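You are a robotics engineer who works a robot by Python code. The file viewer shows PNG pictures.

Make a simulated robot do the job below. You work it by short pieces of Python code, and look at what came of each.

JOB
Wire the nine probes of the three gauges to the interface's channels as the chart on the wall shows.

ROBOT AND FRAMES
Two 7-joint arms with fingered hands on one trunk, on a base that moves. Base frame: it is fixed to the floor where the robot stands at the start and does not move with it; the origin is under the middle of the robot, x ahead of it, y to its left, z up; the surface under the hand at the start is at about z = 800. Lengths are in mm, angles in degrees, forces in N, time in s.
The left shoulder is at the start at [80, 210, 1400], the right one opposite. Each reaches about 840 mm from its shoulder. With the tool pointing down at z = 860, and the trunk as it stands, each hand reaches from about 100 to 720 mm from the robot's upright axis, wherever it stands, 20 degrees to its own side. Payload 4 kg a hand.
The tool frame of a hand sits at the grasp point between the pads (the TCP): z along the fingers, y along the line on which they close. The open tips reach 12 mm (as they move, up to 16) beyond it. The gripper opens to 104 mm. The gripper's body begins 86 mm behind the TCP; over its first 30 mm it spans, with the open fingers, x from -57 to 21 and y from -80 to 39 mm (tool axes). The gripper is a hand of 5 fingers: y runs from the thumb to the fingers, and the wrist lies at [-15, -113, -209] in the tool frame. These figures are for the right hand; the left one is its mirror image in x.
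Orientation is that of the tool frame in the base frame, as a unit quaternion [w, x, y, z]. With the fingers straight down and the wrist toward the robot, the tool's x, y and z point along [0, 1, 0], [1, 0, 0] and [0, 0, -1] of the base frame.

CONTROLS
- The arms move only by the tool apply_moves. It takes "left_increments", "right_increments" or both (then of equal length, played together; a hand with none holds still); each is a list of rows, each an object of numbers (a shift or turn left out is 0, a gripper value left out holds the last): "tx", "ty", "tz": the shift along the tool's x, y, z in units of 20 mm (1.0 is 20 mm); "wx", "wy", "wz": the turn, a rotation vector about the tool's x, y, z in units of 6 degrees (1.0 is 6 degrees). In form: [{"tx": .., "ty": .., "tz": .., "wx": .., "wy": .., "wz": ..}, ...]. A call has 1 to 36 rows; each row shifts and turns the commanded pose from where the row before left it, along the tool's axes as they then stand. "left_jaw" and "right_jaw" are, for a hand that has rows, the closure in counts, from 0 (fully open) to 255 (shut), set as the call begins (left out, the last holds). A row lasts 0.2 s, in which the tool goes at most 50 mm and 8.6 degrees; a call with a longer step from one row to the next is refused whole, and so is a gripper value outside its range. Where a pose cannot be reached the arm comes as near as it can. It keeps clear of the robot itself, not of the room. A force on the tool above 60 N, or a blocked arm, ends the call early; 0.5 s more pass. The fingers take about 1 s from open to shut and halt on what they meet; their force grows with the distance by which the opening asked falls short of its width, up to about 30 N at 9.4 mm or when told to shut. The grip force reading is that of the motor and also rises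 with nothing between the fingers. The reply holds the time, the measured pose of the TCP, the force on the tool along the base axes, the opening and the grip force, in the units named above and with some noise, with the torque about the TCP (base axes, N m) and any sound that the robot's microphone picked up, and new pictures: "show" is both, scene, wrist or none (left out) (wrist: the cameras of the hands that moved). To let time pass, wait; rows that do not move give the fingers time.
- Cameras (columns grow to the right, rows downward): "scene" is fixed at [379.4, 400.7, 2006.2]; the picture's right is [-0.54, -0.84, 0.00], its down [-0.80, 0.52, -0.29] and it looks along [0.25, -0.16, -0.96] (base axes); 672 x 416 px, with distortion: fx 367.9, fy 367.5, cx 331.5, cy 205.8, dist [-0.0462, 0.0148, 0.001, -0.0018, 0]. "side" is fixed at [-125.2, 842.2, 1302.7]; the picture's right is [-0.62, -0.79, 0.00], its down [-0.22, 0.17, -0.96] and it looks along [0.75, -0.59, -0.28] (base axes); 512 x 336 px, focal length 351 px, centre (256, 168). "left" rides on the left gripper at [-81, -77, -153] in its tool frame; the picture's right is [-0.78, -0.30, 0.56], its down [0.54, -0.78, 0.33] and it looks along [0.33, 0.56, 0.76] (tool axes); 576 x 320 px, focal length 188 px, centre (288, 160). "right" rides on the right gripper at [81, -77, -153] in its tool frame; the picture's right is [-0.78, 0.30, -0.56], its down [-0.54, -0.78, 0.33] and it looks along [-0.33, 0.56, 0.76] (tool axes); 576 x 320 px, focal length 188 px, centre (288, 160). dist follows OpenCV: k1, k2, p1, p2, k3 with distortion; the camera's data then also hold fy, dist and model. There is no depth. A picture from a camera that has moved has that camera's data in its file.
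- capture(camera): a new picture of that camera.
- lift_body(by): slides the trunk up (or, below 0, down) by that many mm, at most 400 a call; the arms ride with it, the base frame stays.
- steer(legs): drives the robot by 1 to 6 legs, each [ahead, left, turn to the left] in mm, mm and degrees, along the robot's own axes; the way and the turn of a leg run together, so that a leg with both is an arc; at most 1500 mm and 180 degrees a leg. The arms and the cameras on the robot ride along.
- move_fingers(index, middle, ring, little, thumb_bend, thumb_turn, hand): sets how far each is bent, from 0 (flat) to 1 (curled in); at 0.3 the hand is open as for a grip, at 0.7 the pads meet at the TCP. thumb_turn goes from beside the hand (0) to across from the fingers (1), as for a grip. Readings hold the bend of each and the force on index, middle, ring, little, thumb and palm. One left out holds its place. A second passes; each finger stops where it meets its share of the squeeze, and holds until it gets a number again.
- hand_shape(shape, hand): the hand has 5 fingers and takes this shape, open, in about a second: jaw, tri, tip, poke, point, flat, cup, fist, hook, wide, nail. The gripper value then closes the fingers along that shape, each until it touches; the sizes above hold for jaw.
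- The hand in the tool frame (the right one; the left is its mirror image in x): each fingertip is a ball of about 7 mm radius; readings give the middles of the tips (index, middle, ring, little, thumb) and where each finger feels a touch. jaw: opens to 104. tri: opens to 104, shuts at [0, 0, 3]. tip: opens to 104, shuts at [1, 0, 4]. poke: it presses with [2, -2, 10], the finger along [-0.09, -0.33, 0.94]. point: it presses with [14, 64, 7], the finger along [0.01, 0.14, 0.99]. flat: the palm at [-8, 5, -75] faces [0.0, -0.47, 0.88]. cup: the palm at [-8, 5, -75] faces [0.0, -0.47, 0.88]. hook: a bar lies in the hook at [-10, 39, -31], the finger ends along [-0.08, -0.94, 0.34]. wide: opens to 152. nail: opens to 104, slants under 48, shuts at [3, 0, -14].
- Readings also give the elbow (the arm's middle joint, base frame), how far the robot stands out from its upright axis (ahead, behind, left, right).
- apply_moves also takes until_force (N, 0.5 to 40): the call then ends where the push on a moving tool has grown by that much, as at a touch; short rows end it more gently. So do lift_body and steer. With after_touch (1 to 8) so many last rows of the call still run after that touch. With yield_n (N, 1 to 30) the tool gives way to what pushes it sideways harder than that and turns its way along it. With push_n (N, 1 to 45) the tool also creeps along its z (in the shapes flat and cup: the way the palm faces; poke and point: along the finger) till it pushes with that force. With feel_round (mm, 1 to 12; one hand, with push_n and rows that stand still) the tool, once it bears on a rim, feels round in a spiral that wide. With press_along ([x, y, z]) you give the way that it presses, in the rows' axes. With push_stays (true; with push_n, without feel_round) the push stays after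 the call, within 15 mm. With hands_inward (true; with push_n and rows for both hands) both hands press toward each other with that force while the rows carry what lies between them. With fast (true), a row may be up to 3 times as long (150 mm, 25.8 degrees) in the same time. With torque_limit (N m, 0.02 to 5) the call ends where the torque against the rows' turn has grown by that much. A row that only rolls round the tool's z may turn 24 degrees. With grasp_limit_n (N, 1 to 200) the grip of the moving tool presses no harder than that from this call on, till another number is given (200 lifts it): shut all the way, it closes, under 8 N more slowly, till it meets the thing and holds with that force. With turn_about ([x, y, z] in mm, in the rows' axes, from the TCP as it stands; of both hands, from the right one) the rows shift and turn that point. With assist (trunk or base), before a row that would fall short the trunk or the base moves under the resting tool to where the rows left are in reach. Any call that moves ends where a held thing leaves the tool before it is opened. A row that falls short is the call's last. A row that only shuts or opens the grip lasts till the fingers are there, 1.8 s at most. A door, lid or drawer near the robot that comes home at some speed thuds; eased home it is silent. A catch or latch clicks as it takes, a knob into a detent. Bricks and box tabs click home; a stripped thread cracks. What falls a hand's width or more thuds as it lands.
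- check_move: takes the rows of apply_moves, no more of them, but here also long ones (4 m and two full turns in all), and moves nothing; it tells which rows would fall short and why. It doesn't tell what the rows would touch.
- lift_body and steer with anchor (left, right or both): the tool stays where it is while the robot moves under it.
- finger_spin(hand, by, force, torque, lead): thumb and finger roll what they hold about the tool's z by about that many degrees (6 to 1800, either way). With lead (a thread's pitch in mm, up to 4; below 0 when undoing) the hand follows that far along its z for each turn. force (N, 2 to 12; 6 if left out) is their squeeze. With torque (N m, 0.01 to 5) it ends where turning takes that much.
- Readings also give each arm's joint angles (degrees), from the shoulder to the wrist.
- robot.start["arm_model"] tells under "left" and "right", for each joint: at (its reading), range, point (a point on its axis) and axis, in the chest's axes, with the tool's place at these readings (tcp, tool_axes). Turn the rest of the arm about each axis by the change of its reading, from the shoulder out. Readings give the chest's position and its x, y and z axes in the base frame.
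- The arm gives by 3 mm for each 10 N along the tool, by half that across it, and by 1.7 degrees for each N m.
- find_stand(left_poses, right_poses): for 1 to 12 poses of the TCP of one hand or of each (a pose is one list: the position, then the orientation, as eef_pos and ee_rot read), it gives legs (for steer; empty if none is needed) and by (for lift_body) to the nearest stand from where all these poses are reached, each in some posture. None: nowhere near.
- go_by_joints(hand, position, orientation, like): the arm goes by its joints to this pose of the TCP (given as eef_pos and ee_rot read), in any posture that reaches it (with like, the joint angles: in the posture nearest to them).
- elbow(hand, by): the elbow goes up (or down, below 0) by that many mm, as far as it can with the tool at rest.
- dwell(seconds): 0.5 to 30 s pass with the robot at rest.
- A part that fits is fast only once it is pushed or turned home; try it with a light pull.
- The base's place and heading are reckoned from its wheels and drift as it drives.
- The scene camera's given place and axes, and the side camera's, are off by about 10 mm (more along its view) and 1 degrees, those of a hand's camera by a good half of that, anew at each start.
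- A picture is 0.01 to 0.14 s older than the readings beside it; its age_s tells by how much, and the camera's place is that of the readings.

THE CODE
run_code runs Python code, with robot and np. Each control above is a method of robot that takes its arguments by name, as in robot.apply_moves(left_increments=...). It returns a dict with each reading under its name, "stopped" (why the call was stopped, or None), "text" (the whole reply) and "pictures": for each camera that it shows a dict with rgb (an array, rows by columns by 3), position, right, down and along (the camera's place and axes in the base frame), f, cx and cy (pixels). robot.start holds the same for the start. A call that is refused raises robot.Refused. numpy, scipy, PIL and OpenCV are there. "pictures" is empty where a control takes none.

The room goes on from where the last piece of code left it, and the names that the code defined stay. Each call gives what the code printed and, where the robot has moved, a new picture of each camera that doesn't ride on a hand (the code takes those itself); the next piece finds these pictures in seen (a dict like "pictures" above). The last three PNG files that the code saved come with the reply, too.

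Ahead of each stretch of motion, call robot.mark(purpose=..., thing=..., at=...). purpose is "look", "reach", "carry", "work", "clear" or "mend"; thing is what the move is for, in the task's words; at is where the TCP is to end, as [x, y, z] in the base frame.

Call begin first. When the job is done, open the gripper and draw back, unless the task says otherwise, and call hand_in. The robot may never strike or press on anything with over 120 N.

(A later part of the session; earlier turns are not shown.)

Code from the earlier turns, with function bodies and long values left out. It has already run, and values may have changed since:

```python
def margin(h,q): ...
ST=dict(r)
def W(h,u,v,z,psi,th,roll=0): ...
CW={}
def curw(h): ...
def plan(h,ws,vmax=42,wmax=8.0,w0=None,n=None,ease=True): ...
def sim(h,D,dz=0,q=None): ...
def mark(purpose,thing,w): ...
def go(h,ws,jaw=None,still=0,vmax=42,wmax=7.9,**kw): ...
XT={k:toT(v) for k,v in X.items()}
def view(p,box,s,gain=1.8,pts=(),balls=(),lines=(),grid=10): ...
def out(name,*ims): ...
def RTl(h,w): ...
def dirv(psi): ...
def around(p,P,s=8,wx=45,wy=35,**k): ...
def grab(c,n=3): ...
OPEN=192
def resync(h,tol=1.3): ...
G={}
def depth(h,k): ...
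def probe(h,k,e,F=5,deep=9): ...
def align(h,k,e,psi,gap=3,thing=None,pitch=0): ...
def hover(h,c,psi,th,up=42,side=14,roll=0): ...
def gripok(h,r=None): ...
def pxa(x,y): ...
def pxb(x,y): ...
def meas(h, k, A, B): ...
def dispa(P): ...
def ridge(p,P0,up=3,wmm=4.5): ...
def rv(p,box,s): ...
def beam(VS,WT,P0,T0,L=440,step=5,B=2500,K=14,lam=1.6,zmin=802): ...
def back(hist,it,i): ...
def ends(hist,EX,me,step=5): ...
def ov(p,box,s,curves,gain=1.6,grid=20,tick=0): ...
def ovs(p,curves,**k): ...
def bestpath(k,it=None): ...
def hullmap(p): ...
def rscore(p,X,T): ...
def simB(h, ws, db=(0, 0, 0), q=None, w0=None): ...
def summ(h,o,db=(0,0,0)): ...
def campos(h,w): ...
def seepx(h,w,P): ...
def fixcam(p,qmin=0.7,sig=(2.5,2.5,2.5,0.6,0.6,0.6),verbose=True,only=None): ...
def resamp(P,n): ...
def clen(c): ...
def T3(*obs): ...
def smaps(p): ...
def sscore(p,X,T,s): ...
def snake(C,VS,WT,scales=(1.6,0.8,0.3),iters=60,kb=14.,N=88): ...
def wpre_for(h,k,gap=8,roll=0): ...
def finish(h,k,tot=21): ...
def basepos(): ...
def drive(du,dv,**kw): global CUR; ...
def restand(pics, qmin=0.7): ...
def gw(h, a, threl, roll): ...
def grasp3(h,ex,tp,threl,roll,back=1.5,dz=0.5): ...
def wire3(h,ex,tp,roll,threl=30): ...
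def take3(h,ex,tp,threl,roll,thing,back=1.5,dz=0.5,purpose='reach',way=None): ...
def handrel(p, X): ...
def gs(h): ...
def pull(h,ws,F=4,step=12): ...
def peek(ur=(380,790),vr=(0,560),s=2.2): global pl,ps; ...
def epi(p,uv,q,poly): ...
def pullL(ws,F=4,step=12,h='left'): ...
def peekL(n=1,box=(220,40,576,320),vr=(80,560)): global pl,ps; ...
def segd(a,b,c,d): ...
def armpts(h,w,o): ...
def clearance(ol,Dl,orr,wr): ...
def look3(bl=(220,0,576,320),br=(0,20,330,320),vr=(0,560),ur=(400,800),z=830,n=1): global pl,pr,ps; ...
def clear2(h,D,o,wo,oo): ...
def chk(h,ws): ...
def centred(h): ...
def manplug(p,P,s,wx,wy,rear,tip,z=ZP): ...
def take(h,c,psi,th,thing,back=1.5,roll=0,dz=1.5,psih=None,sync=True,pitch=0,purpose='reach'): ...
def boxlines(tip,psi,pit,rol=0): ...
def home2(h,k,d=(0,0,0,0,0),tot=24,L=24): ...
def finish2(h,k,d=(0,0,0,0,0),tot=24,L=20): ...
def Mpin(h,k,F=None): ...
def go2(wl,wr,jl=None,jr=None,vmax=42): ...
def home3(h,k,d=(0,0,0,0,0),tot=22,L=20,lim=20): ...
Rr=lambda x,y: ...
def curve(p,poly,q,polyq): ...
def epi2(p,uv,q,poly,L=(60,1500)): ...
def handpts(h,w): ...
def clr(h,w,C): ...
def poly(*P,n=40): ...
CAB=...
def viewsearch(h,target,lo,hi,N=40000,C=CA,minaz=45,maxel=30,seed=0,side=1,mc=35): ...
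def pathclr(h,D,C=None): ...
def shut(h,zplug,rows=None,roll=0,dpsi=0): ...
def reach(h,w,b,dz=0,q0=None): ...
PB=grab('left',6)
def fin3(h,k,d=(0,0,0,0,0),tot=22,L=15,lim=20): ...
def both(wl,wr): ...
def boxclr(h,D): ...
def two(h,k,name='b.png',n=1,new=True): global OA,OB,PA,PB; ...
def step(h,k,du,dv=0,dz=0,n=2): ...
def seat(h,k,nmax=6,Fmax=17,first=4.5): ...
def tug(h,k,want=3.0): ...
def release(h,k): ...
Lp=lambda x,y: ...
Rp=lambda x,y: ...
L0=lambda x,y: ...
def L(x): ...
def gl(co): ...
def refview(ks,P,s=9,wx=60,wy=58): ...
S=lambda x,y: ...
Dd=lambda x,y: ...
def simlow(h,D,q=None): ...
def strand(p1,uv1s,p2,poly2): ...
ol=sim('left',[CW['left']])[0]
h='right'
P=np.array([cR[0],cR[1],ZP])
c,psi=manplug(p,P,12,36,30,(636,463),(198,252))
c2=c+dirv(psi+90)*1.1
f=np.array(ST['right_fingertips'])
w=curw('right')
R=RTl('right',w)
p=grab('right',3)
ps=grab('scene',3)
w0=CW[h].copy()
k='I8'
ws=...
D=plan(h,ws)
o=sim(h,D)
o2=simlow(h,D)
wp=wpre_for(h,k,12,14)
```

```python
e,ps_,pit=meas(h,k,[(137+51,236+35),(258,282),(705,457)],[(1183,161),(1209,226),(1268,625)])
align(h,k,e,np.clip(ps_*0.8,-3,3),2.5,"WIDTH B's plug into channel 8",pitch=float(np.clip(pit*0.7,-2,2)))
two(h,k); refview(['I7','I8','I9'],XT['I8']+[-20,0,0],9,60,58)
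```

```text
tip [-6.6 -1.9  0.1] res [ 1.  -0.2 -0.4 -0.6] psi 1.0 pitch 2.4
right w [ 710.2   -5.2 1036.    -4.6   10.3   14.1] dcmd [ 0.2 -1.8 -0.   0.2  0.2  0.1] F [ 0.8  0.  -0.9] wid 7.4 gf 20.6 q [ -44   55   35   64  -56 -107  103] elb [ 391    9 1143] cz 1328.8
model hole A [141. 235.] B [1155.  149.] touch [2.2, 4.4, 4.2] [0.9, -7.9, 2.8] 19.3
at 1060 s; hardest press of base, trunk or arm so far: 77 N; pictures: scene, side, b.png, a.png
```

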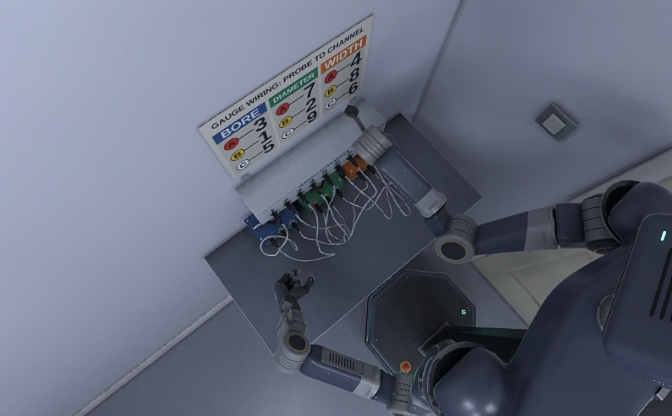

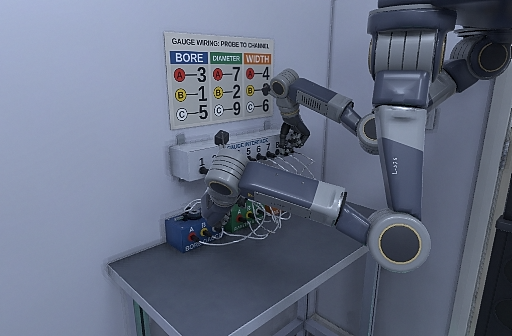

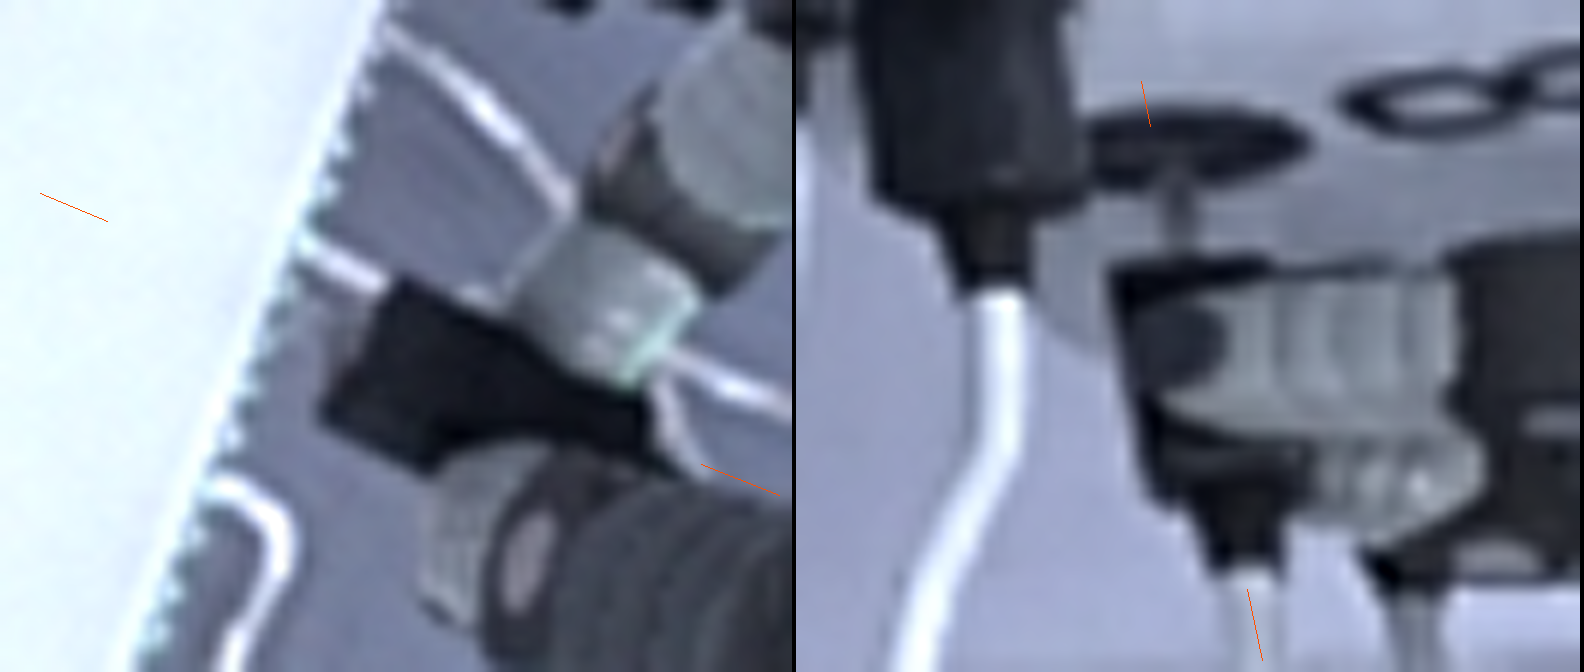

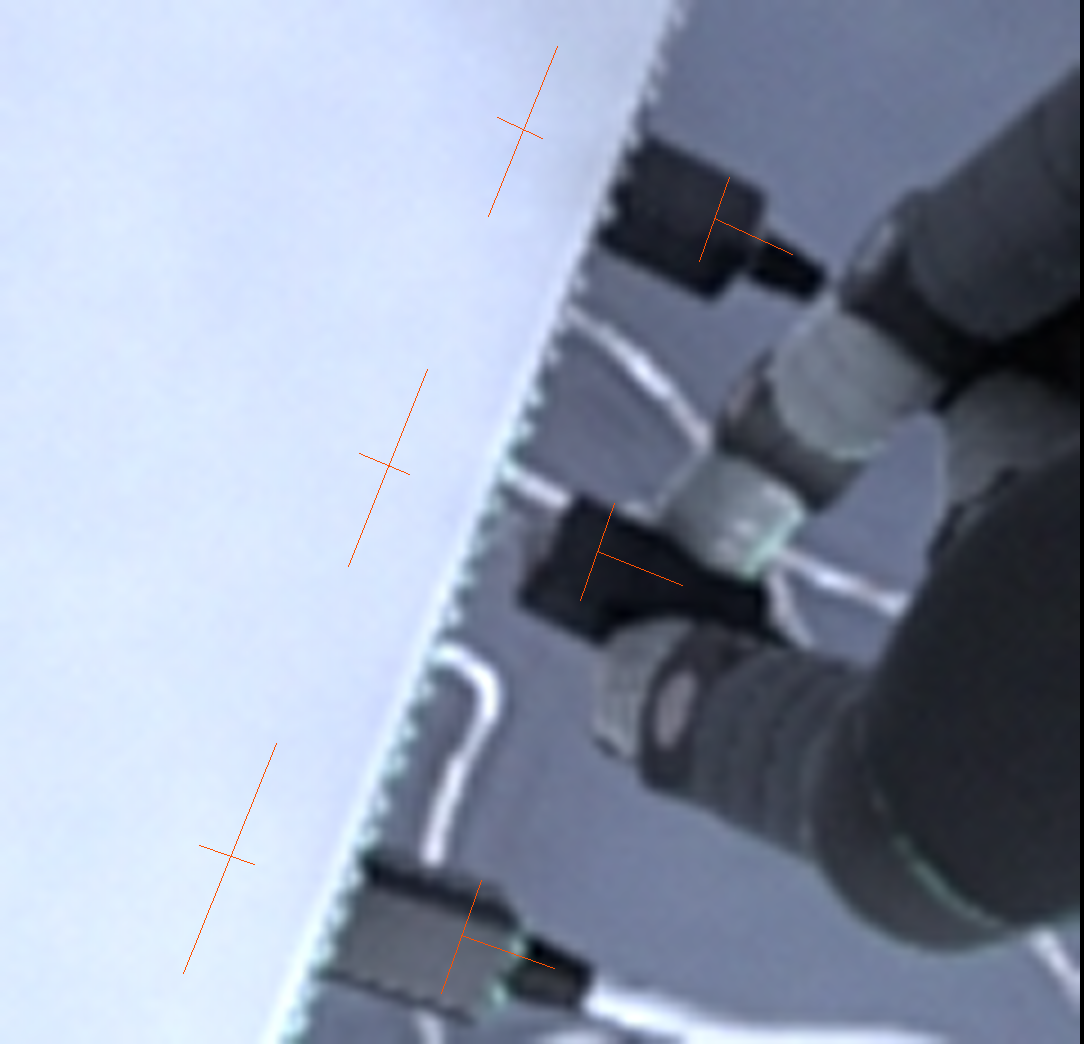

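```python
e,ps_,pit=meas(h,k,[(141+41,235+39),(198,282),(645,457)],[(1162,147),(1176,170),(1246,575)])
dep,r=probe(h,k,np.array([-2.2,np.clip(e[1],-1,1),np.clip(e[2],-1,1)]),5,deep=10)
two(h,k); print(depth(h,k),Mpin(h,k))
```

```text
tip [-2.2 -0.3  0.3] res [ 0.8 -0.1 -0.4 -0.5] psi 1.2 pitch 1.6
   > stopped in row 7 (right hand): the force on the tool changed by as much as was asked; the commanded pose now lies on the row's line, as far along as the tool got
right w [ 718.8   -5.7 1036.7   -4.5   10.2   14.2] dcmd [0. 0. 0. 0. 0. 0.] F [-3.9 -0.7 -0.5] wid 7.4 gf 20.2 q [ -43   56   35   61  -56 -106  103] elb [ 394   13 1147] cz 1328.8
probe: tip depth 5.3 stopped 19.3
model hole A [149. 244.] B [1154.  161.] touch [1.0, 4.8, 4.4] [0.0, -8.6, 4.0] 19.3
-27.43162693631234 [-9. 10. 28.]
at 1062 s; hardest press of base, trunk or arm so far: 77 N; pictures: scene, side, b.png
```

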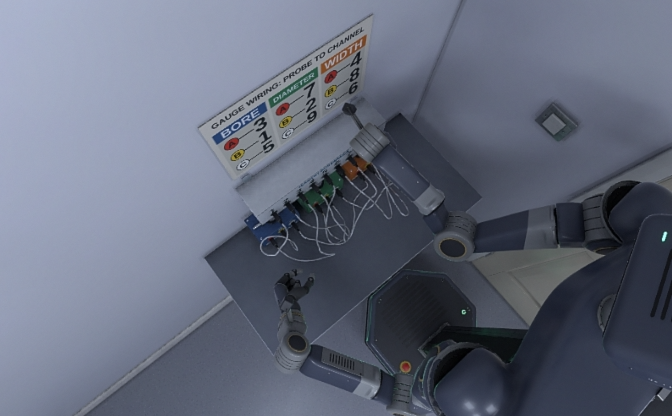

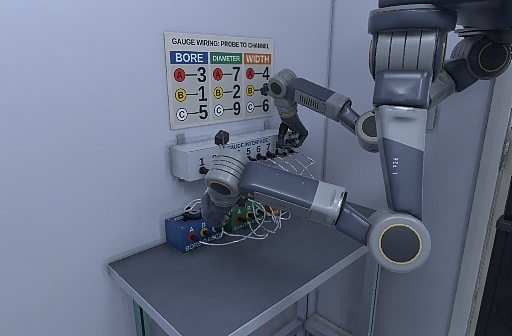

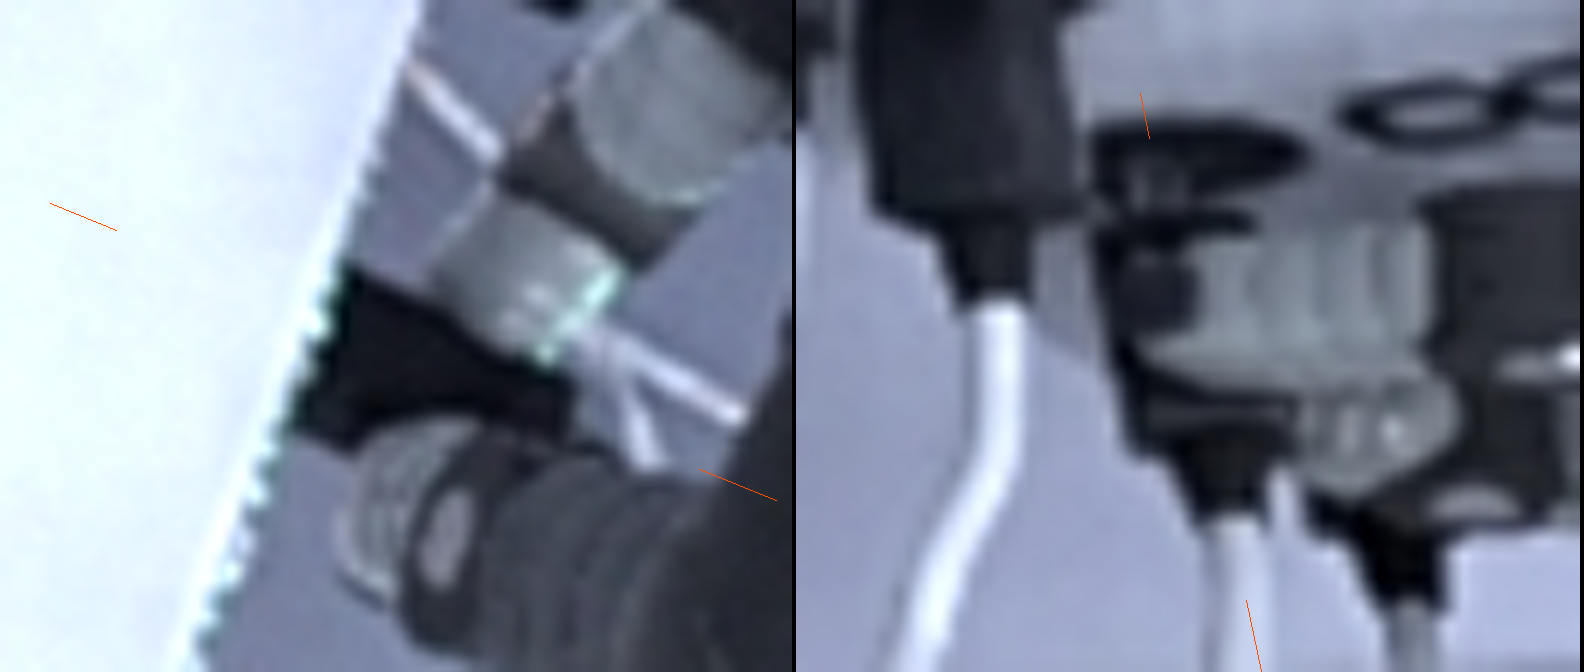

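```python
ok=seat(h,k,first=6.0); print(ok)
```

```text
du,dv,dz 6.0 0.3 1.1
right w [ 721.3   -4.5 1037.2   -4.8   10.    14.1] dcmd [-3.5  0.8 -0.6 -0.3 -0.3 -0.1] F [-7.4 -1.6 -1.1] wid 7.4 gf 19.8 q [ -43   57   35   59  -56 -106  104] elb [ 397    9 1154] cz 1329.2
  step -25.6 F [-7.4 -1.6 -1.1] M [-45. -50.  38.] 
   [0.3, 5.2, 3.6] [-0.1, -7.3, 3.4] 19.7
  du,dv,dz 6.0 0.1 0.1
right w [ 726.8   -3.4 1037.4   -4.8    9.8   14. ] dcmd [-4.   1.9 -0.4 -0.3 -0.4 -0.2] F [-11.8  -2.4  -1.3] wid 7.9 gf 19.6 q [ -42   58   34   58  -56 -105  104] elb [ 406   12 1157] cz 1329.6
  step -20.4 F [-11.8  -2.4  -1.3] M [ 20. -79.  40.] 
   [0.5, 7.2, 4.0] [-1.8, -5.1, 2.4] 18.6
  du,dv,dz 3.0 -0.6 -1.2
   > heard: snap
right w [ 729.9   -4.2 1035.7   -4.8   10.    14.1] dcmd [-3.9  1.6 -1.  -0.3 -0.3 -0.1] F [-8.7 -1.   0.1] wid 7.9 gf 19.8 q [ -41   58   34   57  -56 -105  104] elb [ 407    7 1161] cz 1329.6
  step -16.5 F [-8.7 -1.   0.1] M [ 25. -59. -17.] snap
True
at 1065 s; hardest press of base, trunk or arm so far: 77 N; pictures: scene, side
```

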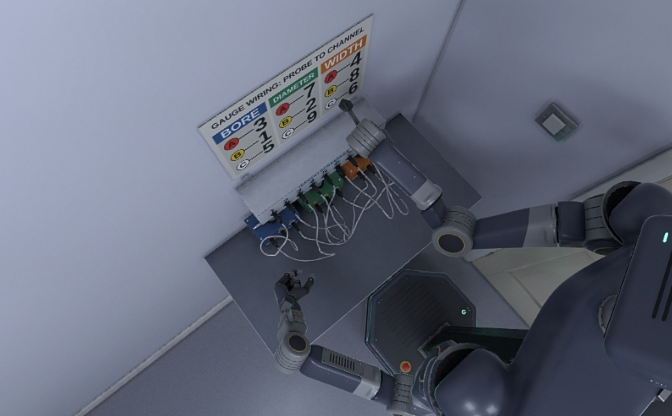

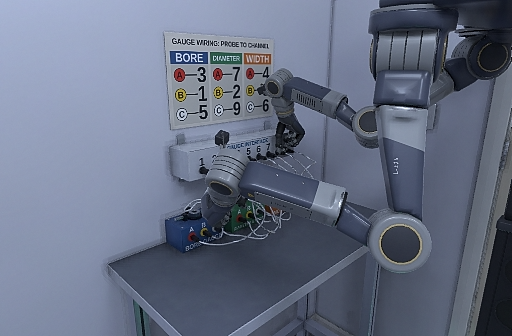

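```python
tug(h,k); release(h,k)
resync(h,1.8); w0=CW[h].copy()
# a drawn-back pose from which the hand camera also sees all the leads
for wend in (W(h,470,10,1010,75,25,0),W(h,460,20,1030,70,15,-5),W(h,455,30,1000,80,10,-10),W(h,460,0,1000,70,-5,0),W(h,450,40,1020,60,-10,-10)):
    print(wend,[seepx(h,wend,XT[k_]).astype(int).tolist() for k_ in ('I1','I9','BA','WC')],seepx(h,wend,[585,180,870]), pathclr(h,[wend])[0][0])
```

```text
right w [ 727.7   -5.4 1034.8   -4.8   10.4   14. ] dcmd [ 1.5  1.5 -0.7 -0.3  0.2 -0.2] F [ 1.7 -0.1 -0.7] wid 8.2 gf 20.2 q [ -42   57   34   59  -56 -105  104] elb [ 401    8 1152] cz 1329.3
tug 7.6 F [ 1.7 -0.1 -0.7] moved -2.2
released 25.5 [-0.  -0.4 -0.1] None
[ 470.   10. 1010.   75.   25.    0.] [[107, -5, 285], [331, 44, 328], [135, 92, 435], [321, 123, 490]] [186. 153. 344.] 95
[ 460.   20. 1030.   70.   15.   -5.] [[77, -30, 250], [313, 59, 367], [93, 80, 379], [297, 127, 526]] [164. 153. 325.] 114
[ 455.   30. 1000.   80.   10.  -10.] [[142, -51, 269], [340, 71, 379], [124, 55, 386], [309, 138, 524]] [178. 132. 314.] 105
[ 460.    0. 1000.   70.   -5.    0.] [[-88, -414, 105], [329, 19, 304], [-29, -84, 216], [282, 94, 466]] [108.  84. 228.] 98
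[ 450.   40. 1020.   60.  -10.  -10.] [[-170, -420, 92], [295, 36, 350], [-150, -89, 168], [252, 100, 493]] [ 93. 111. 219.] 122
at 1068 s; hardest press of base, trunk or arm so far: 77 N; pictures: scene, side
```

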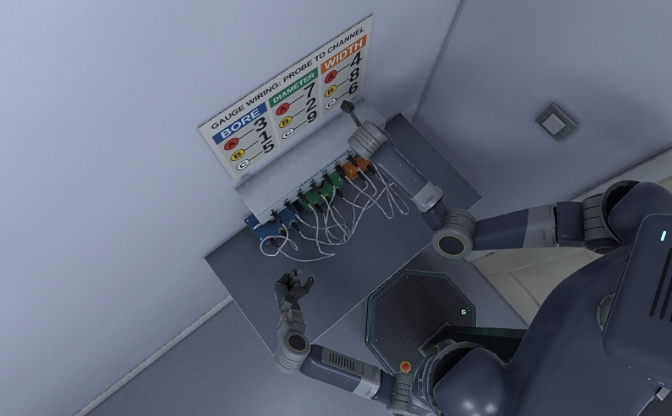

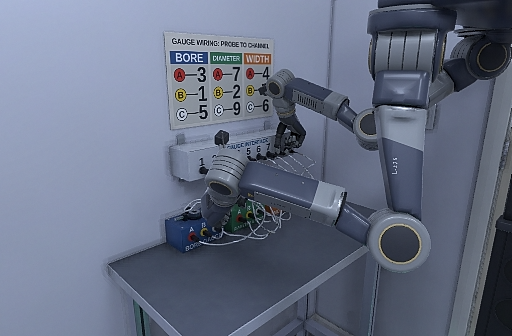

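```python
pl=grab('left',2); ps=grab('scene',3)
apex=T3((pl,np.array([443.,296.])),(ps,np.array([407.5,214.5])))
r1=np.array([[710,-52,843],[620,-50,860],apex,[570,-10,985],[620,0,1020],[710,-4,1031]],float)
CAB['R1']=np.vstack([np.linspace(r1[i],r1[i+1],9)[:-1] for i in range(len(r1)-1)]); CA=np.vstack([np.array(CAB[k_]) for k_ in CAB])
wend=W(h,440,25,1030,80,27,0)
ws=[w0+[-10,0,30,0,0,0],W(h,635,8,1082,22,14,12),W(h,535,22,1072,56,21,6),wend]
D=plan(h,ws); print(len(D),[m[0] for m in pathclr(h,D)]); print([seepx(h,wend,XT[k_]).astype(int).tolist() for k_ in ('I1','I9','BA','WC')])
o=sim(h,D); print(summ(h,o)); o2=simlow(h,D); print(summ(h,o2)); print([np.round(x[2]).astype(int).tolist() for x in o2[::2]]); print(clear2(h,D,o2,CW['left'],ol))
t=chk(h,ws)
```

```text
[524.6 -16.8 912.8] [np.float64(1.9), np.float64(1.0)]
13 [23, 33, 38, 41, 43, 42, 43, 51, 65, 79, 88, 104, 110]
[[160, 11, 345], [347, 53, 362], [172, 92, 498], [336, 125, 519]]
q[-80, -24, 21, 138, -20, -81, 79] err0 m9/7 elb[200, -301, 1064]
q[-55, -22, 2, 138, -22, -77, 70] err0 m9/9 elb[155, -272, 1059]
[[395, 32, 1172], [345, 49, 1150], [303, 36, 1117], [263, 2, 1081], [235, -69, 1044], [213, -192, 1031], [155, -272, 1059]]
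(332, 8, (1, 2), (1, 2))
13 every row is in reach
at 1068 s; hardest press of base, trunk or arm so far: 77 N; pictures: scene, side
```

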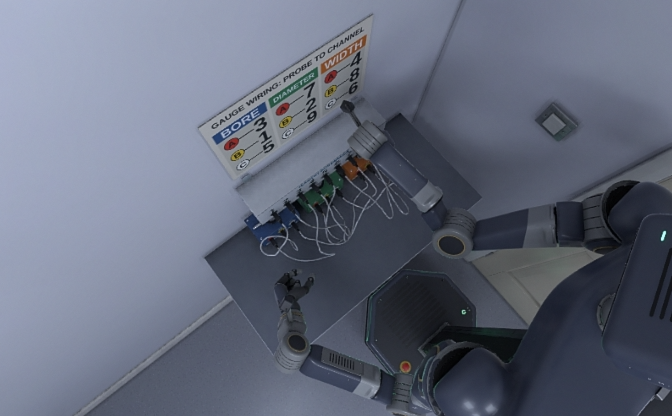

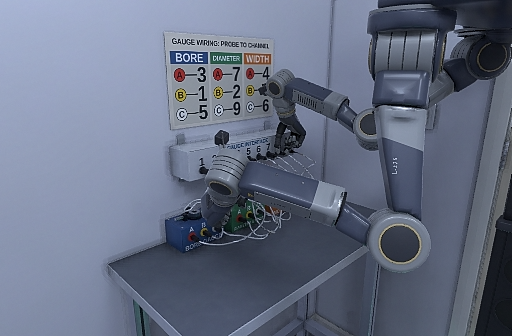

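```python
wend=W(h,462,35,1018,75,25,2)
ws=[w0+[-10,0,30,0,0,0],W(h,635,10,1082,22,14,12),W(h,540,28,1066,54,20,6),wend]
D=plan(h,ws); print(len(D),[m[0] for m in pathclr(h,D)]); o=sim(h,D); print(summ(h,o)); o2=simlow(h,D); print(summ(h,o2))
assert o[-1][2][1]>-285 and o2[-1][2][1]>-285
mark('clear','the wired leads',wend)
go(h,ws,jaw=OPEN,still=1)
pr=grab('right',4); pl=grab('left',4); ps=grab('scene',4)
out('a.png',view(pr,(100,0,400,220),5,gain=1.6,grid=0))
out('b.png',view(pl,(250,10,576,310),4.4,gain=1.6,grid=0))
out('c.png',view(ps,(190,5,430,275),4.5,gain=1.8,grid=0))
```

```text
12 [23, 33, 38, 42, 44, 43, 45, 54, 67, 74, 84, 87]
q[-82, -15, 27, 132, -21, -87, 78] err0 m15/8 elb[210, -259, 1045]
q[-60, -14, 7, 132, -23, -84, 73] err0 m15/10 elb[184, -241, 1043]
right w [ 462.5   32.8 1015.1   75.3   25.     2.4] dcmd [ 0.5 -2.2 -2.9  0.3 -0.   0.4] F [ 0.8 -0.7  0. ] wid 25.6 gf 0.0 q [-90 -18  34 133 -19 -87  81] elb [ 222 -271 1051] cz 1328.0
at 1072 s; hardest press of base, trunk or arm so far: 77 N; pictures: scene, side, a.png, b.png, c.png
```

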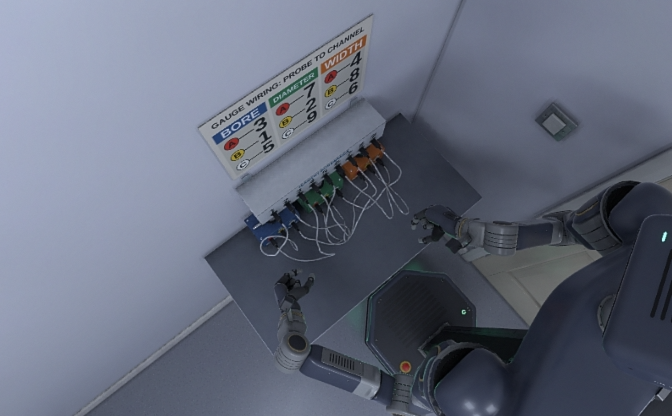

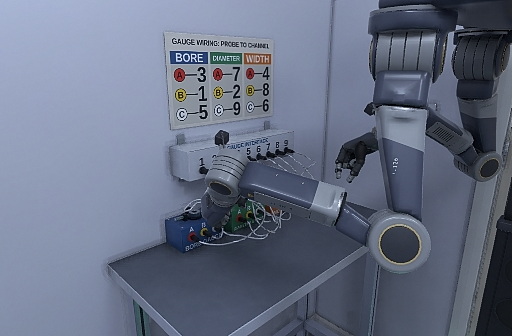

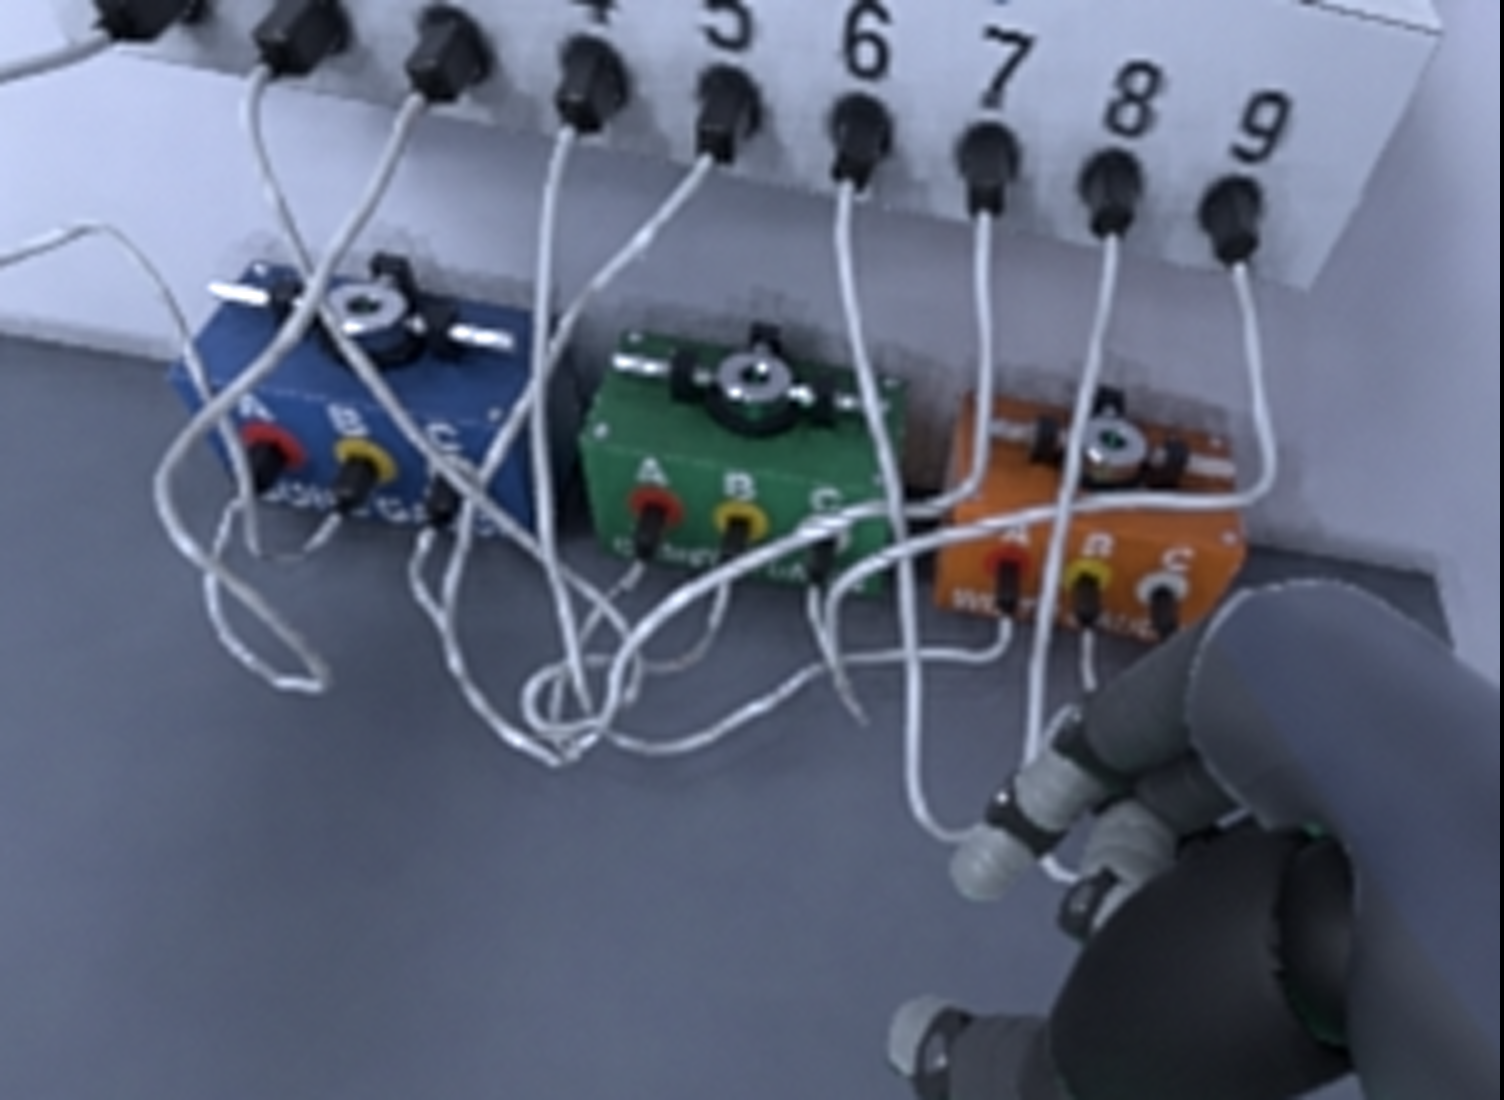

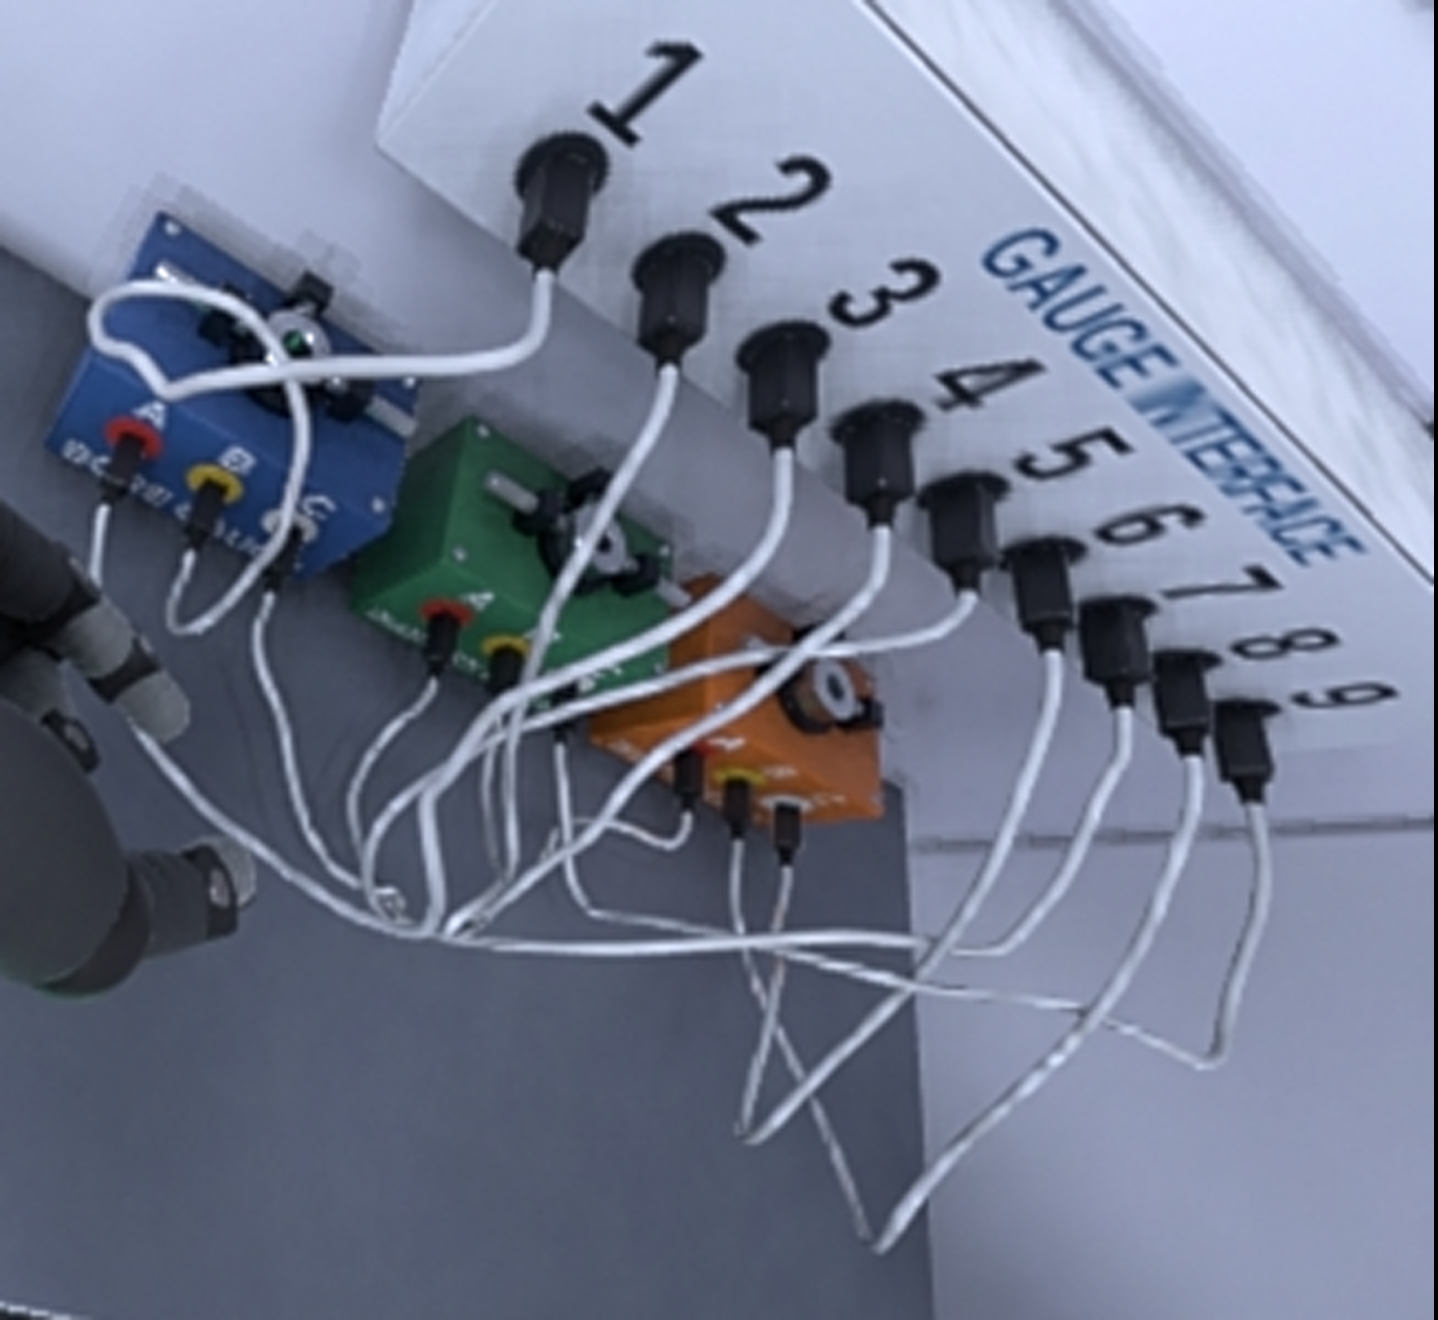

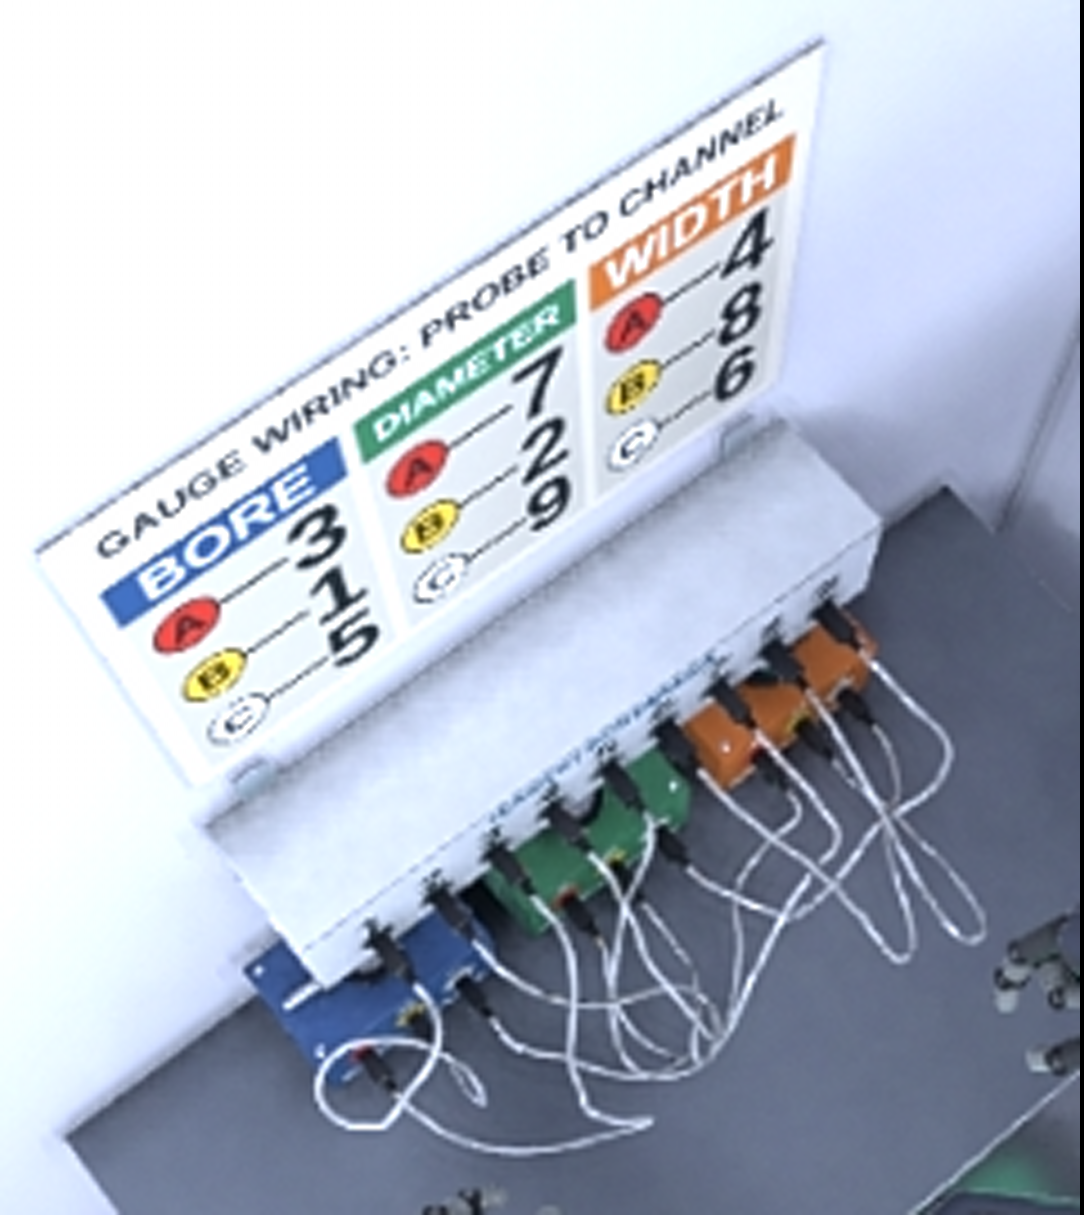

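```python
pr=grab('right',10); pl=grab('left',10); ps=grab('scene',10)
K=np.array([590,170,860.])
out('a.png',around(pr,K,20,34,30,gain=1.5,grid=0))
out('b.png',around(pl,K,18,40,32,gain=1.5,grid=0))
out('c.png',around(ps,K+[20,10,20],18,36,30,gain=1.8,grid=0))
```

```text
at 1072 s; hardest press of base, trunk or arm so far: 77 N; pictures: a.png, b.png, c.png
```

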